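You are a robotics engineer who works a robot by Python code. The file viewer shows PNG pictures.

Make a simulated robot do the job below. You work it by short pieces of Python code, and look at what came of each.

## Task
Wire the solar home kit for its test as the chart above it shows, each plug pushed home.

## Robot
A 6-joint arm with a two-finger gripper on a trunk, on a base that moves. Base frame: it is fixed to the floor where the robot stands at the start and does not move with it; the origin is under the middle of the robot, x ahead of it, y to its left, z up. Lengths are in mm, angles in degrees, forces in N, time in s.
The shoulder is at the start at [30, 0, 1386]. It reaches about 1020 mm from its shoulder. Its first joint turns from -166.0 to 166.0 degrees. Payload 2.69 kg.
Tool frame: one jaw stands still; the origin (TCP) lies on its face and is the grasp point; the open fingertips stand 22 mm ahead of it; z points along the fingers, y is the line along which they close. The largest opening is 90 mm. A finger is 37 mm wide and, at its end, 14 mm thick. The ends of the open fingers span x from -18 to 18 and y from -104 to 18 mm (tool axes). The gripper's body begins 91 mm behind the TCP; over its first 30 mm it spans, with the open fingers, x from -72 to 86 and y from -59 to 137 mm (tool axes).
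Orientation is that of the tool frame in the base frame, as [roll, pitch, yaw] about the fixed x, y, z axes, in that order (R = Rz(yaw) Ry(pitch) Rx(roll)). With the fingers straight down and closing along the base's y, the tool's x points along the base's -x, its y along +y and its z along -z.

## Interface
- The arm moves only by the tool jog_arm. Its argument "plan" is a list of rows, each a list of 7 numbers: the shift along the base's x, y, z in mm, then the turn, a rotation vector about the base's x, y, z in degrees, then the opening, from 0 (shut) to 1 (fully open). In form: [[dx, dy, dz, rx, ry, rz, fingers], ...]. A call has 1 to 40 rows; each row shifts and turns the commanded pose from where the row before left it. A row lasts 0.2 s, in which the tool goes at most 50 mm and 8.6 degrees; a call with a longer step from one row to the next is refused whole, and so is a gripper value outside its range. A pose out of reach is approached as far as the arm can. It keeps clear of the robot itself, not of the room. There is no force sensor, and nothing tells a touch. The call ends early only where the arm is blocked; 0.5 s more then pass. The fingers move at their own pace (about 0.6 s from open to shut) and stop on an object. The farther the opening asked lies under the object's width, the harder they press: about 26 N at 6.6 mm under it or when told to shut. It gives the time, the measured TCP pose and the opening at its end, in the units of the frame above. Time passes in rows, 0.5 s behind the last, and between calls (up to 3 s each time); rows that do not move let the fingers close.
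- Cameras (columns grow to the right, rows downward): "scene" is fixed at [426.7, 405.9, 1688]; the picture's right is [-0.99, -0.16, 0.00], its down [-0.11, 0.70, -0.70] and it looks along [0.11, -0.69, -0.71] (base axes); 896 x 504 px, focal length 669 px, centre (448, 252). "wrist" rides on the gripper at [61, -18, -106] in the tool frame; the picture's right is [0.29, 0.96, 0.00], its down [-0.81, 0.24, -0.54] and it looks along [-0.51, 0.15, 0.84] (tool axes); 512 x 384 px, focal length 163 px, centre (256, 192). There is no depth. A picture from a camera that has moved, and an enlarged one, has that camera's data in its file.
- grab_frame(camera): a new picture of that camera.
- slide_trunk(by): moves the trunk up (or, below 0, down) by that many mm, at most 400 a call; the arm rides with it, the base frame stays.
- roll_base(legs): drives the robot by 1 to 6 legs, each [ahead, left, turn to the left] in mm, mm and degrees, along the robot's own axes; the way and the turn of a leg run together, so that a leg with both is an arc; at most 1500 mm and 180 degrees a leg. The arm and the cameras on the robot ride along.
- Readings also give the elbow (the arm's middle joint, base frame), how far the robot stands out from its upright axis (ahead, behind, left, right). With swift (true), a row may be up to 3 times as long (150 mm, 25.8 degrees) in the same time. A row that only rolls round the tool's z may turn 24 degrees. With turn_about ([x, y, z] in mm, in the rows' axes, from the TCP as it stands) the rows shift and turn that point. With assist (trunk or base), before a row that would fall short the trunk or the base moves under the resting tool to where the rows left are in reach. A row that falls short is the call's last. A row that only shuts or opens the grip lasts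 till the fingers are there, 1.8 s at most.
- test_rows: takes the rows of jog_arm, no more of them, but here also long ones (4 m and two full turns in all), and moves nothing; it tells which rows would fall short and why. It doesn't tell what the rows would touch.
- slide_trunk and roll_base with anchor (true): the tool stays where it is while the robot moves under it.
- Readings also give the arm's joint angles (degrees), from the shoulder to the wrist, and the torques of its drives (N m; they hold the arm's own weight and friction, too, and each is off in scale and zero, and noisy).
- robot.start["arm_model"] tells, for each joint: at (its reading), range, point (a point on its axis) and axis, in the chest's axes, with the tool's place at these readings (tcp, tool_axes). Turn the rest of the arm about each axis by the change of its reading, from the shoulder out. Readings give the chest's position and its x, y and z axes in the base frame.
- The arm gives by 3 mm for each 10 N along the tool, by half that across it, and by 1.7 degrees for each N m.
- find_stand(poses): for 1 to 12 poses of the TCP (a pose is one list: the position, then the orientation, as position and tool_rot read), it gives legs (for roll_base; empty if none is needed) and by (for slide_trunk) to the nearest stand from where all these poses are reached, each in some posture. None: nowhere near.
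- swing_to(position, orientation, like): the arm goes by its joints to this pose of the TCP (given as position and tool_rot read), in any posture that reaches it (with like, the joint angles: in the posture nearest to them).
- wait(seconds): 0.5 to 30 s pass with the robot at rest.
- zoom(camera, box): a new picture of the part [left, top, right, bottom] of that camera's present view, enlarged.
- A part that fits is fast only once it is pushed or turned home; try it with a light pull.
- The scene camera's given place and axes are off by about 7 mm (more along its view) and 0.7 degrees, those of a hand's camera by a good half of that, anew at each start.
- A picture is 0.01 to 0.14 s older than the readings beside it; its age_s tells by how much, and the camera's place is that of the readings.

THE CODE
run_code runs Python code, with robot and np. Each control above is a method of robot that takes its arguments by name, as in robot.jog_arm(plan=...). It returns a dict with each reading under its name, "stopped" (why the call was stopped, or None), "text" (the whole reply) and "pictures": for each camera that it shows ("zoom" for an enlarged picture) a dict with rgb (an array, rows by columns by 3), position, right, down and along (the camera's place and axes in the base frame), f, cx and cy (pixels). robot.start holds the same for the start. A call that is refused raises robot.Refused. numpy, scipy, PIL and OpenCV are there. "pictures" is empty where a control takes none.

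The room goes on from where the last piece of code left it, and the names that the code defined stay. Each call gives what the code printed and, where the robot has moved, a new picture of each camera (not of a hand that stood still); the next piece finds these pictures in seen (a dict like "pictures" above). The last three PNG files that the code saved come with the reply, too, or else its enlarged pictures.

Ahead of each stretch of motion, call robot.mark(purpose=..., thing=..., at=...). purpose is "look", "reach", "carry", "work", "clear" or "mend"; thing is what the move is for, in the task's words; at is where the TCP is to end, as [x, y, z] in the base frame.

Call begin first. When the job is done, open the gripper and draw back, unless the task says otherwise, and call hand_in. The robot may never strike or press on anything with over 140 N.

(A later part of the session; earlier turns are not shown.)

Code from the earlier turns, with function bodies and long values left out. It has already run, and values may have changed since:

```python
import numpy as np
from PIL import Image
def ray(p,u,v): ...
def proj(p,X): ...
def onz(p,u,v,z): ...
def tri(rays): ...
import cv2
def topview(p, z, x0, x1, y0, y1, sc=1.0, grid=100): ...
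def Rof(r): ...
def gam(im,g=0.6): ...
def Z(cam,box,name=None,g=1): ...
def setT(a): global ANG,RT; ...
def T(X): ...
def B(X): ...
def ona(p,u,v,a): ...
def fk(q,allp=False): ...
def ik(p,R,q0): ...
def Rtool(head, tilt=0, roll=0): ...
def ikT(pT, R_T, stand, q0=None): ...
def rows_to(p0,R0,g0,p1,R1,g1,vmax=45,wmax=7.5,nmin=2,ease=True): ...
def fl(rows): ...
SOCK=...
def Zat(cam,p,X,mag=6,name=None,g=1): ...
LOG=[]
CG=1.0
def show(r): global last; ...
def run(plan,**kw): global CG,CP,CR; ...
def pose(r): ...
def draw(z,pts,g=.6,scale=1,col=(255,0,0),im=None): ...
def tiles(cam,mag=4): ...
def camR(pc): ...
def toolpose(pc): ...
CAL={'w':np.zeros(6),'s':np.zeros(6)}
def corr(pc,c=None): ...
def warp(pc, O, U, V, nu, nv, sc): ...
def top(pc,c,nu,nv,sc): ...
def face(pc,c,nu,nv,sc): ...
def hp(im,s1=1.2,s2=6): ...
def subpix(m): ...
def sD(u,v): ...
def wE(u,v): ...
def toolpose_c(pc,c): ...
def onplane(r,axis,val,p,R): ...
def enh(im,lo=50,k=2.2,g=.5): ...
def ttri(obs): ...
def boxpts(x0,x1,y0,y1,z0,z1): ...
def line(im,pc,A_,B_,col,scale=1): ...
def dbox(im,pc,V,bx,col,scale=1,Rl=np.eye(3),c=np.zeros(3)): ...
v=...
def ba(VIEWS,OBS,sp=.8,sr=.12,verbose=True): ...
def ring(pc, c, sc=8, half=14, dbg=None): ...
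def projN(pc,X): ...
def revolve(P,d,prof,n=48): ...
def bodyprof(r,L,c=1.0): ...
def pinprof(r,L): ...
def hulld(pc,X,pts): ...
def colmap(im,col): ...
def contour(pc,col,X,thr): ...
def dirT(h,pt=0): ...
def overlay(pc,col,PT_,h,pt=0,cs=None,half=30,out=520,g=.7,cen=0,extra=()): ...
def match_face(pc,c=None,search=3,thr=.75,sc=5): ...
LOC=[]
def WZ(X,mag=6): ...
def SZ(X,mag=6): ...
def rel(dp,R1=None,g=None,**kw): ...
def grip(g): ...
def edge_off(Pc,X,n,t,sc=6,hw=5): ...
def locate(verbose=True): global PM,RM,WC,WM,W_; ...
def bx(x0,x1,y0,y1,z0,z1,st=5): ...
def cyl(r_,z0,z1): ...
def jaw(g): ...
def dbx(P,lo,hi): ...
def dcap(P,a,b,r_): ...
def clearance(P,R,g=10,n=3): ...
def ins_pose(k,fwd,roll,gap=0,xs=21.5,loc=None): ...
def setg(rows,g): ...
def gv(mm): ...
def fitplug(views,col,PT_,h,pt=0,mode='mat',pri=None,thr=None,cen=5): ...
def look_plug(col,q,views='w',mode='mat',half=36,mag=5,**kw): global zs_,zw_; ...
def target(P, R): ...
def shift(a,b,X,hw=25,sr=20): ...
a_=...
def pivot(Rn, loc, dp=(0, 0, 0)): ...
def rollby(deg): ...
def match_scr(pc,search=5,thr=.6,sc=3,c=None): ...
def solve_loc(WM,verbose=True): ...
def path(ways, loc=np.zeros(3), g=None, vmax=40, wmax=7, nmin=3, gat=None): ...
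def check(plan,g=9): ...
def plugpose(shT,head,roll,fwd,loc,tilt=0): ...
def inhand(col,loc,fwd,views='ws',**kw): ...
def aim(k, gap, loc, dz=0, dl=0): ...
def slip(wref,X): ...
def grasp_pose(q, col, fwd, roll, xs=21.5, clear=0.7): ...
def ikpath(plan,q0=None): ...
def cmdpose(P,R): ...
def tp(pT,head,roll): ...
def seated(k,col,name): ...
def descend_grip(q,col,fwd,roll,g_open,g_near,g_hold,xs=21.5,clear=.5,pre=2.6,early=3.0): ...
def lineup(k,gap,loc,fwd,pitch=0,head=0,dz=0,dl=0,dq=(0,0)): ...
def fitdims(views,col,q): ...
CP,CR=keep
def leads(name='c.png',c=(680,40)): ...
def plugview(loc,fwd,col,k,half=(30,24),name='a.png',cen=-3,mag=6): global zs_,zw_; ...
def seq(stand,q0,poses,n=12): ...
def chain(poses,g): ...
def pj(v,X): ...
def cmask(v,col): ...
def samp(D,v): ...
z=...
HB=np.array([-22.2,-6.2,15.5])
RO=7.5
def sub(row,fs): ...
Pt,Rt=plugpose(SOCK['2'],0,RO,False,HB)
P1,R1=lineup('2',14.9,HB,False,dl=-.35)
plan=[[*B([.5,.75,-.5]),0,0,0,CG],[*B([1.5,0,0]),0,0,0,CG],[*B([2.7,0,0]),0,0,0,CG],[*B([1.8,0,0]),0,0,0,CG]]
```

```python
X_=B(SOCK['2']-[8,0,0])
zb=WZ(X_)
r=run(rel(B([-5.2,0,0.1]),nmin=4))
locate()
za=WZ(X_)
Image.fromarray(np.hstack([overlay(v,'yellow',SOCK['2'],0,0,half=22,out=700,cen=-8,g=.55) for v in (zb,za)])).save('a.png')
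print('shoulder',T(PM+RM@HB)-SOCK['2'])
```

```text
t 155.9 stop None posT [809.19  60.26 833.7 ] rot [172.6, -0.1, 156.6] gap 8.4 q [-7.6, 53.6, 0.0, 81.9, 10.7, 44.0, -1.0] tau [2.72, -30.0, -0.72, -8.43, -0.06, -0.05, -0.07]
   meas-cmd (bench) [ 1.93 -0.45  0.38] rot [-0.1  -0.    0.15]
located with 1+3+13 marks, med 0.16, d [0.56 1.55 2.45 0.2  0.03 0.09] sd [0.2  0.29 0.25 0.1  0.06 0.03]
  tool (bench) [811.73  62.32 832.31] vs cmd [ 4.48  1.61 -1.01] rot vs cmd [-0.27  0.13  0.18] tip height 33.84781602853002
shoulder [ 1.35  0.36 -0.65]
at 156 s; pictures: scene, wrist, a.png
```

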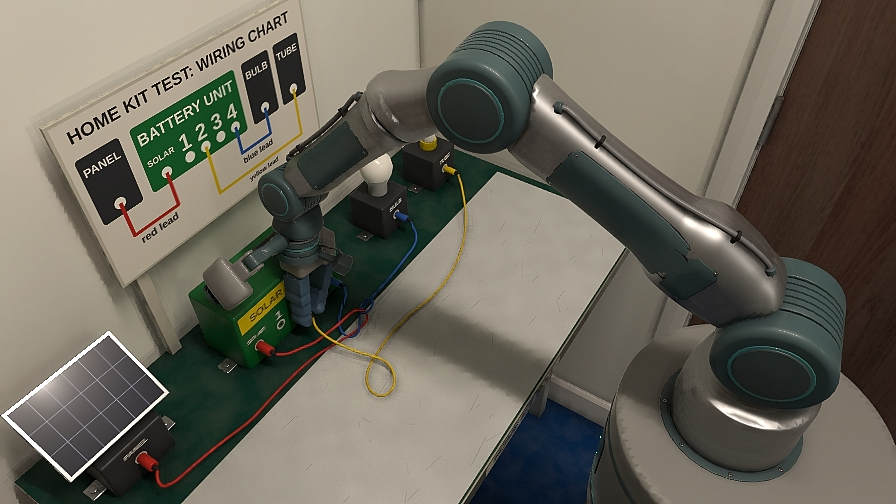

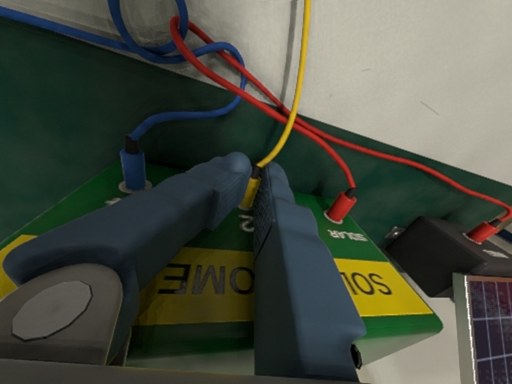

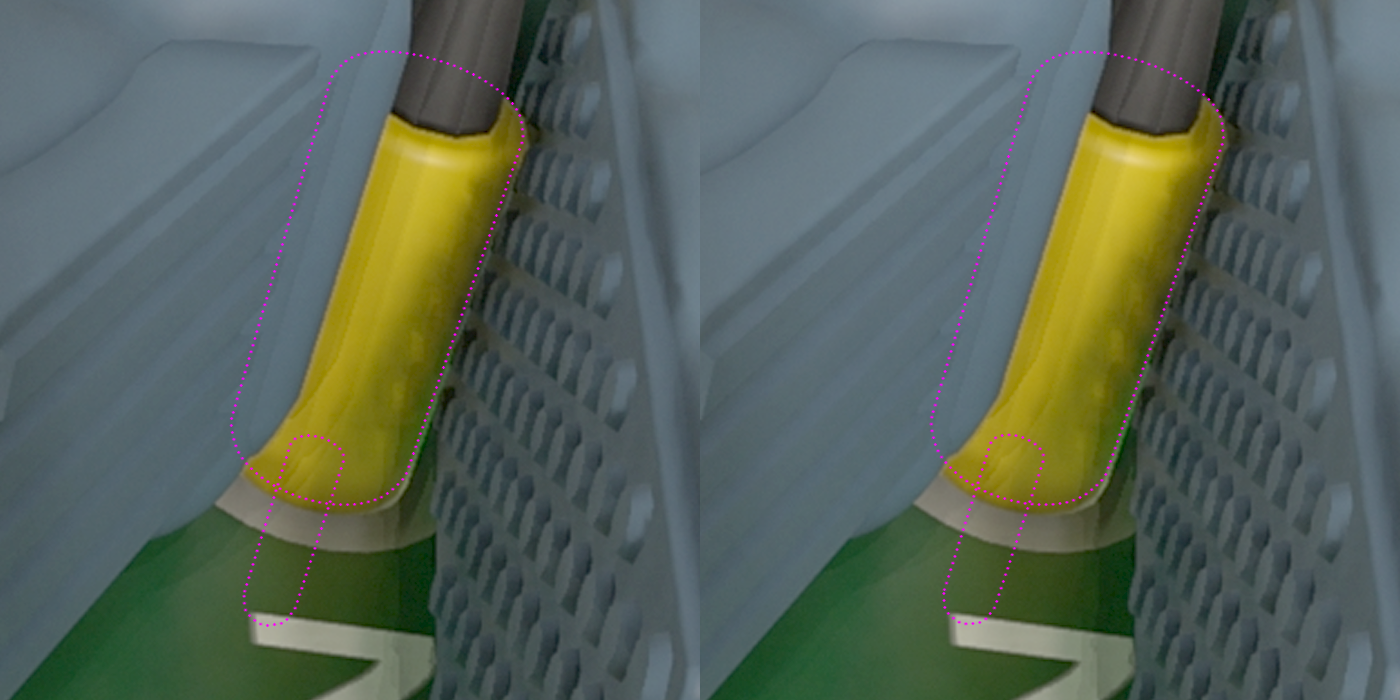

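```python
r=run(rel(B([-1.3,0,0]),nmin=2))
locate()
za=WZ(X_)
Image.fromarray(np.hstack([overlay(v,'yellow',SOCK['2'],0,0,half=22,out=700,cen=-8,g=.55) for v in (zb,za)])).save('a.png')
print('shoulder',T(PM+RM@HB)-SOCK['2'])
```

```text
t 156.4 stop None posT [809.09  60.22 833.8 ] rot [172.6, 0.1, 156.7] gap 8.4 q [-7.6, 53.4, 0.0, 82.3, 10.7, 43.6, -1.1] tau [1.83, -29.93, -0.18, -6.85, -0.09, 1.03, -0.04]
   meas-cmd (bench) [ 3.14 -0.49  0.48] rot [-0.1  -0.2   0.25]
located with 1+3+13 marks, med 0.23, d [0.46 2.24 1.72 0.11 0.03 0.05] sd [0.18 0.26 0.23 0.09 0.06 0.03]
  tool (bench) [811.68  62.25 832.26] vs cmd [ 5.73  1.54 -1.06] rot vs cmd [-0.25 -0.12  0.21] tip height 33.79735724557156
shoulder [ 1.37  0.3  -0.61]
at 156 s; pictures: scene, wrist, a.png
```

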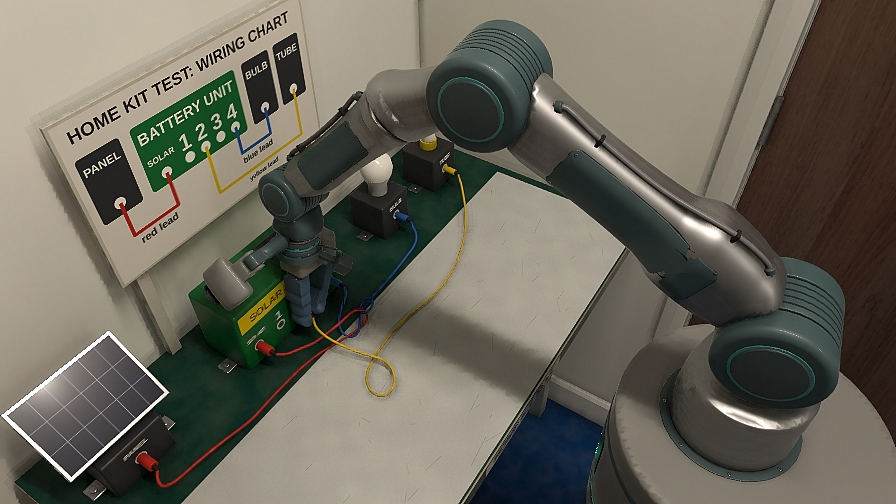

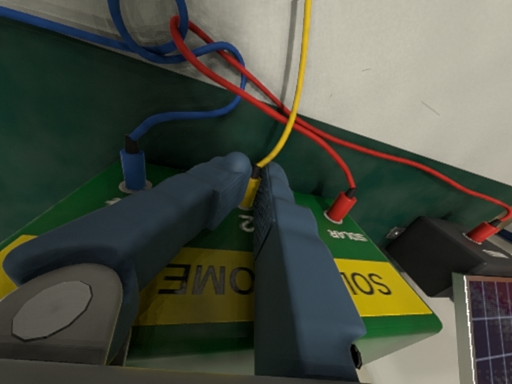

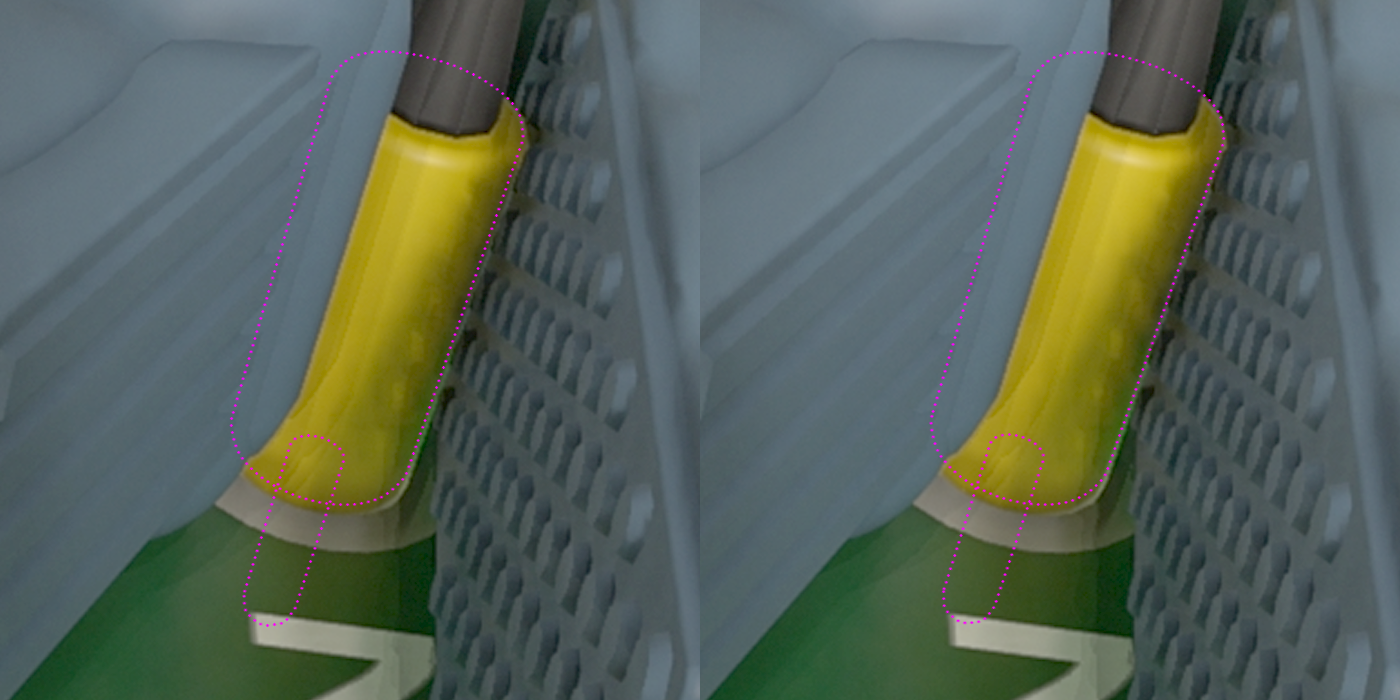

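```python
w1=(CP-CR[:,2]*26+CR[:,1]*1.5+B([-1.5,0,0]),CR)
w2=(w1[0]+B([-35,-3,35]),CR)
w3=(B([660,45,950]),CR)
pl=path([w1,w2,w3],g=gv(13.5),vmax=30)
P=CP.copy()
for row in pl:
    P=P+np.array(row[:3])
    if P[2]>885: row[6]=1.0
plan=grip(gv(13.5))+pl
print(np.round(plan,2));check(plan)
robot.mark(purpose='clear',thing='yellow plug in socket 2; the wired kit',at=[float(x) for x in w3[0]])
r=run(plan)
ims=[]
for k,col in [('pan','red'),('sol','red'),('2','yellow'),('4','blue'),('bulb','blue'),('tube','yellow')]:
    ims.append(overlay(SZ(B(SOCK[k]-[12,0,0])),col,SOCK[k],0,0,half=32,out=480,cen=-12,g=.6))
Image.fromarray(np.vstack([np.hstack(ims[:3]),np.hstack(ims[3:])])).save('a.png')
leads(c=(720,-10))
```

```text
[[  0.     0.     0.     0.     0.     0.     0.15]
 [ -0.2   -0.73   7.83   0.     0.     0.     0.15]
 [ -1.73  -0.44  17.12   0.     0.     0.     0.15]
 [-14.64   4.65  21.6    0.     0.     0.     0.15]
 [-24.97   8.59  19.1    0.     0.     0.     1.  ]
 [-24.15   7.91  16.79   0.     0.     0.     1.  ]
 [-25.89   8.37  15.     0.     0.     0.     1.  ]
 [-24.94   7.97  11.34   0.     0.     0.     1.  ]
 [-16.56   5.25   5.83   0.     0.     0.     1.  ]
 [ -7.02   2.22   2.07   0.     0.     0.     1.  ]]
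10 rows; clearance [8.4, 8.3, 9.8, 25.1, 51.4, 76.8, 103.9, 130.5, 148.3, 155.8] (8.3, 'fixed', 'battery')
every row is in reach
t 159.0 stop None posT [657.96  45.43 950.3 ] rot [172.6, 0.0, 156.4] gap 89.9 q [-7.9, 26.7, 0.0, 112.9, 11.6, 39.8, -1.7] tau [1.15, -19.99, -0.53, -9.16, -0.05, -0.17, -0.03]
   meas-cmd (bench) [-2.04  0.43  0.3 ] rot [-0.1  -0.1  -0.05]
at 159 s; pictures: scene, wrist, a.png, c.png
```

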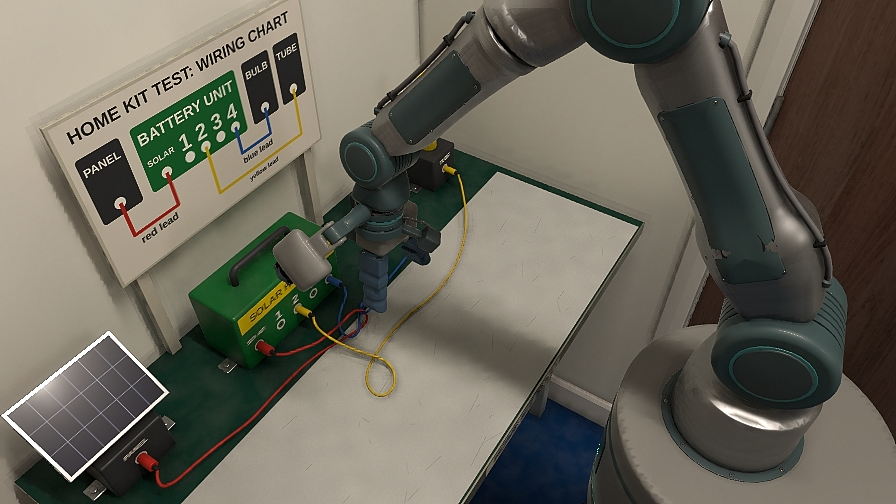

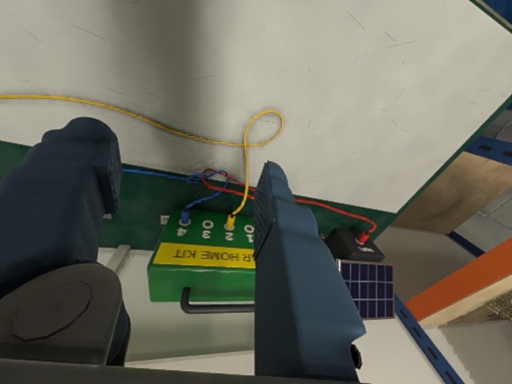

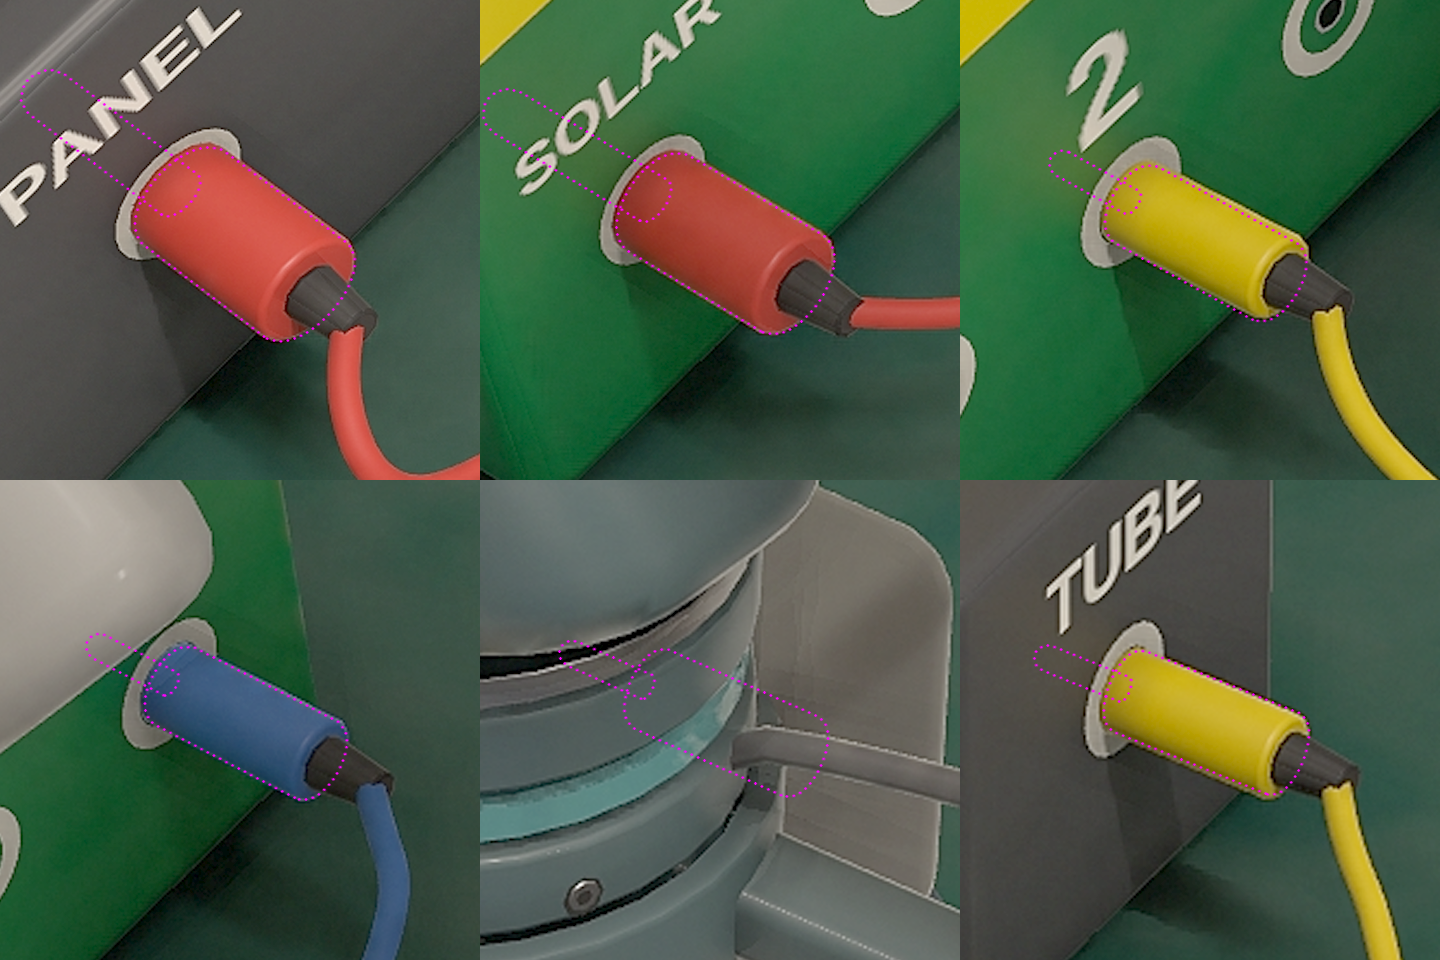

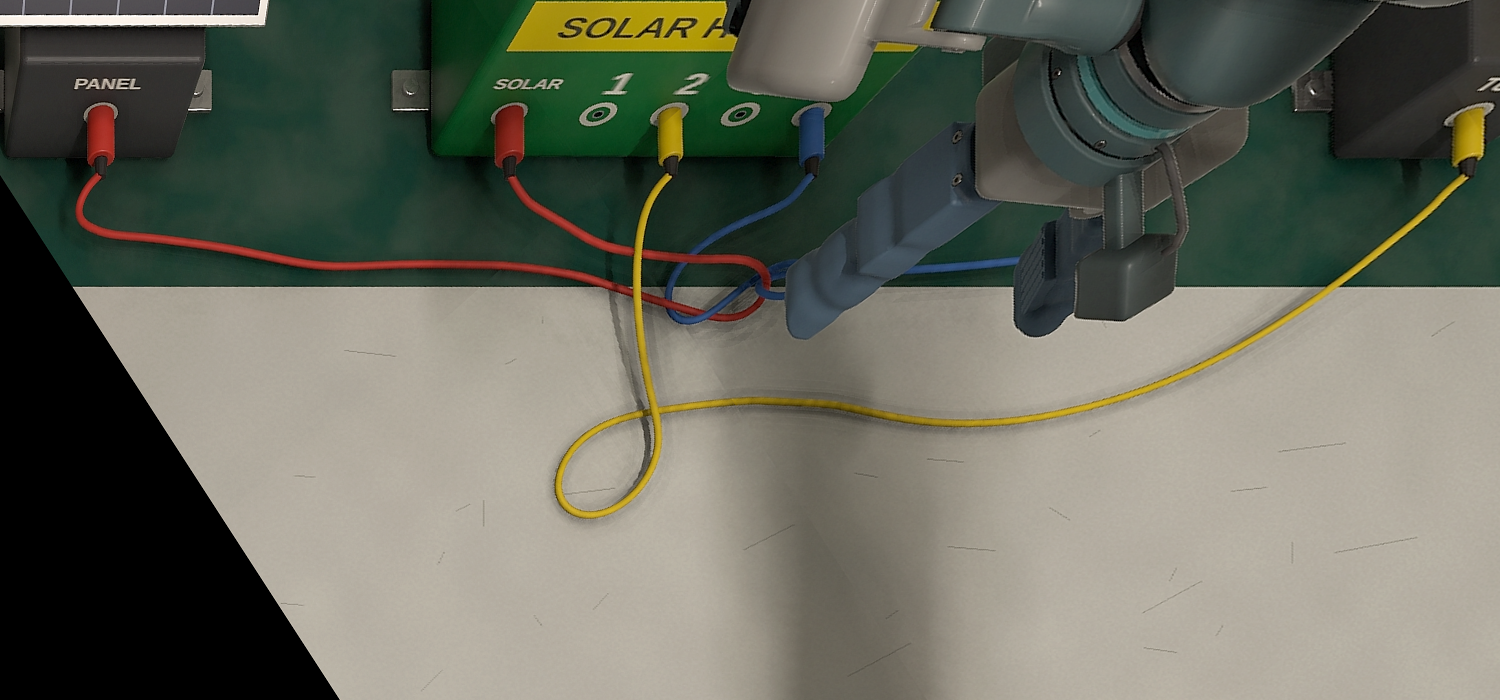

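```python
v=corr(LOG[-2]['pictures']['scene'])
a_=overlay(v,'blue',SOCK['bulb'],0,0,half=40,out=560,cen=-12,g=.6)
z=robot.zoom(camera='scene',box=[40,0,340,290])['pictures']['zoom']['rgb']
z=cv2.resize(z,(int(z.shape[1]*560/z.shape[0]),560))
Image.fromarray(np.hstack([a_,z])).save('a.png')
```

```text
Traceback (most recent call last):
  File "code105", line 1, in <module>
    v=corr(LOG[-2]['pictures']['scene'])
           ~~~~~~~~~~~~~~~~~~~^^^^^^^^^
KeyError: 'scene'
at 159 s; pictures: none, as the robot has not moved
```

```python
z=robot.zoom(camera='scene',box=[40,0,340,290])['pictures']['zoom']['rgb']
Image.fromarray(z).save('b.png')
def inview(v,X):
    u=pj(v,X[None])[0];h,w=v['rgb'].shape[:2];return (20<u[0]<w-20 and 20<u[1]<h-20),u.round()
Xb=B(SOCK['bulb']-[12,0,0])
for n in ('zs_','zs2','zw_','zw2','za','zb'):
    print(n,inview(globals()[n],Xb))
for i in range(-6,0):
    L_=LOC[i];print(i,L_['last']['time_s'],inview(corr(L_['W'],CAL['w']+L_['d']),Xb))
```

```text
zs_ (np.False_, array([1061., -307.]))
zs2 (np.False_, array([ 816., -433.]))
zw_ (np.False_, array([-4342.,  -676.]))
zw2 (np.False_, array([-50., 551.]))
za (np.False_, array([-4367.,  -658.]))
zb (np.False_, array([-4348.,  -653.]))
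-6 150.7 (np.False_, array([-411.,  116.]))
-5 151.8 (np.False_, array([-418.,  106.]))
-4 153.3 (np.False_, array([-466.,   88.]))
-3 155.0 (np.False_, array([-520.,   54.]))
-2 155.9 (np.False_, array([-521.,   54.]))
-1 156.4 (np.False_, array([-523.,   54.]))
at 159 s; pictures: b.png
```

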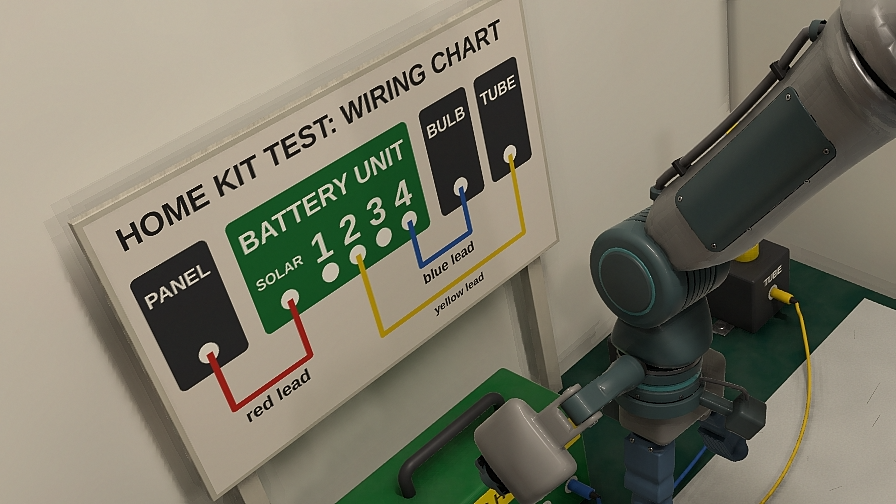

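Request:
hand_in()

```text
Handed in.
```

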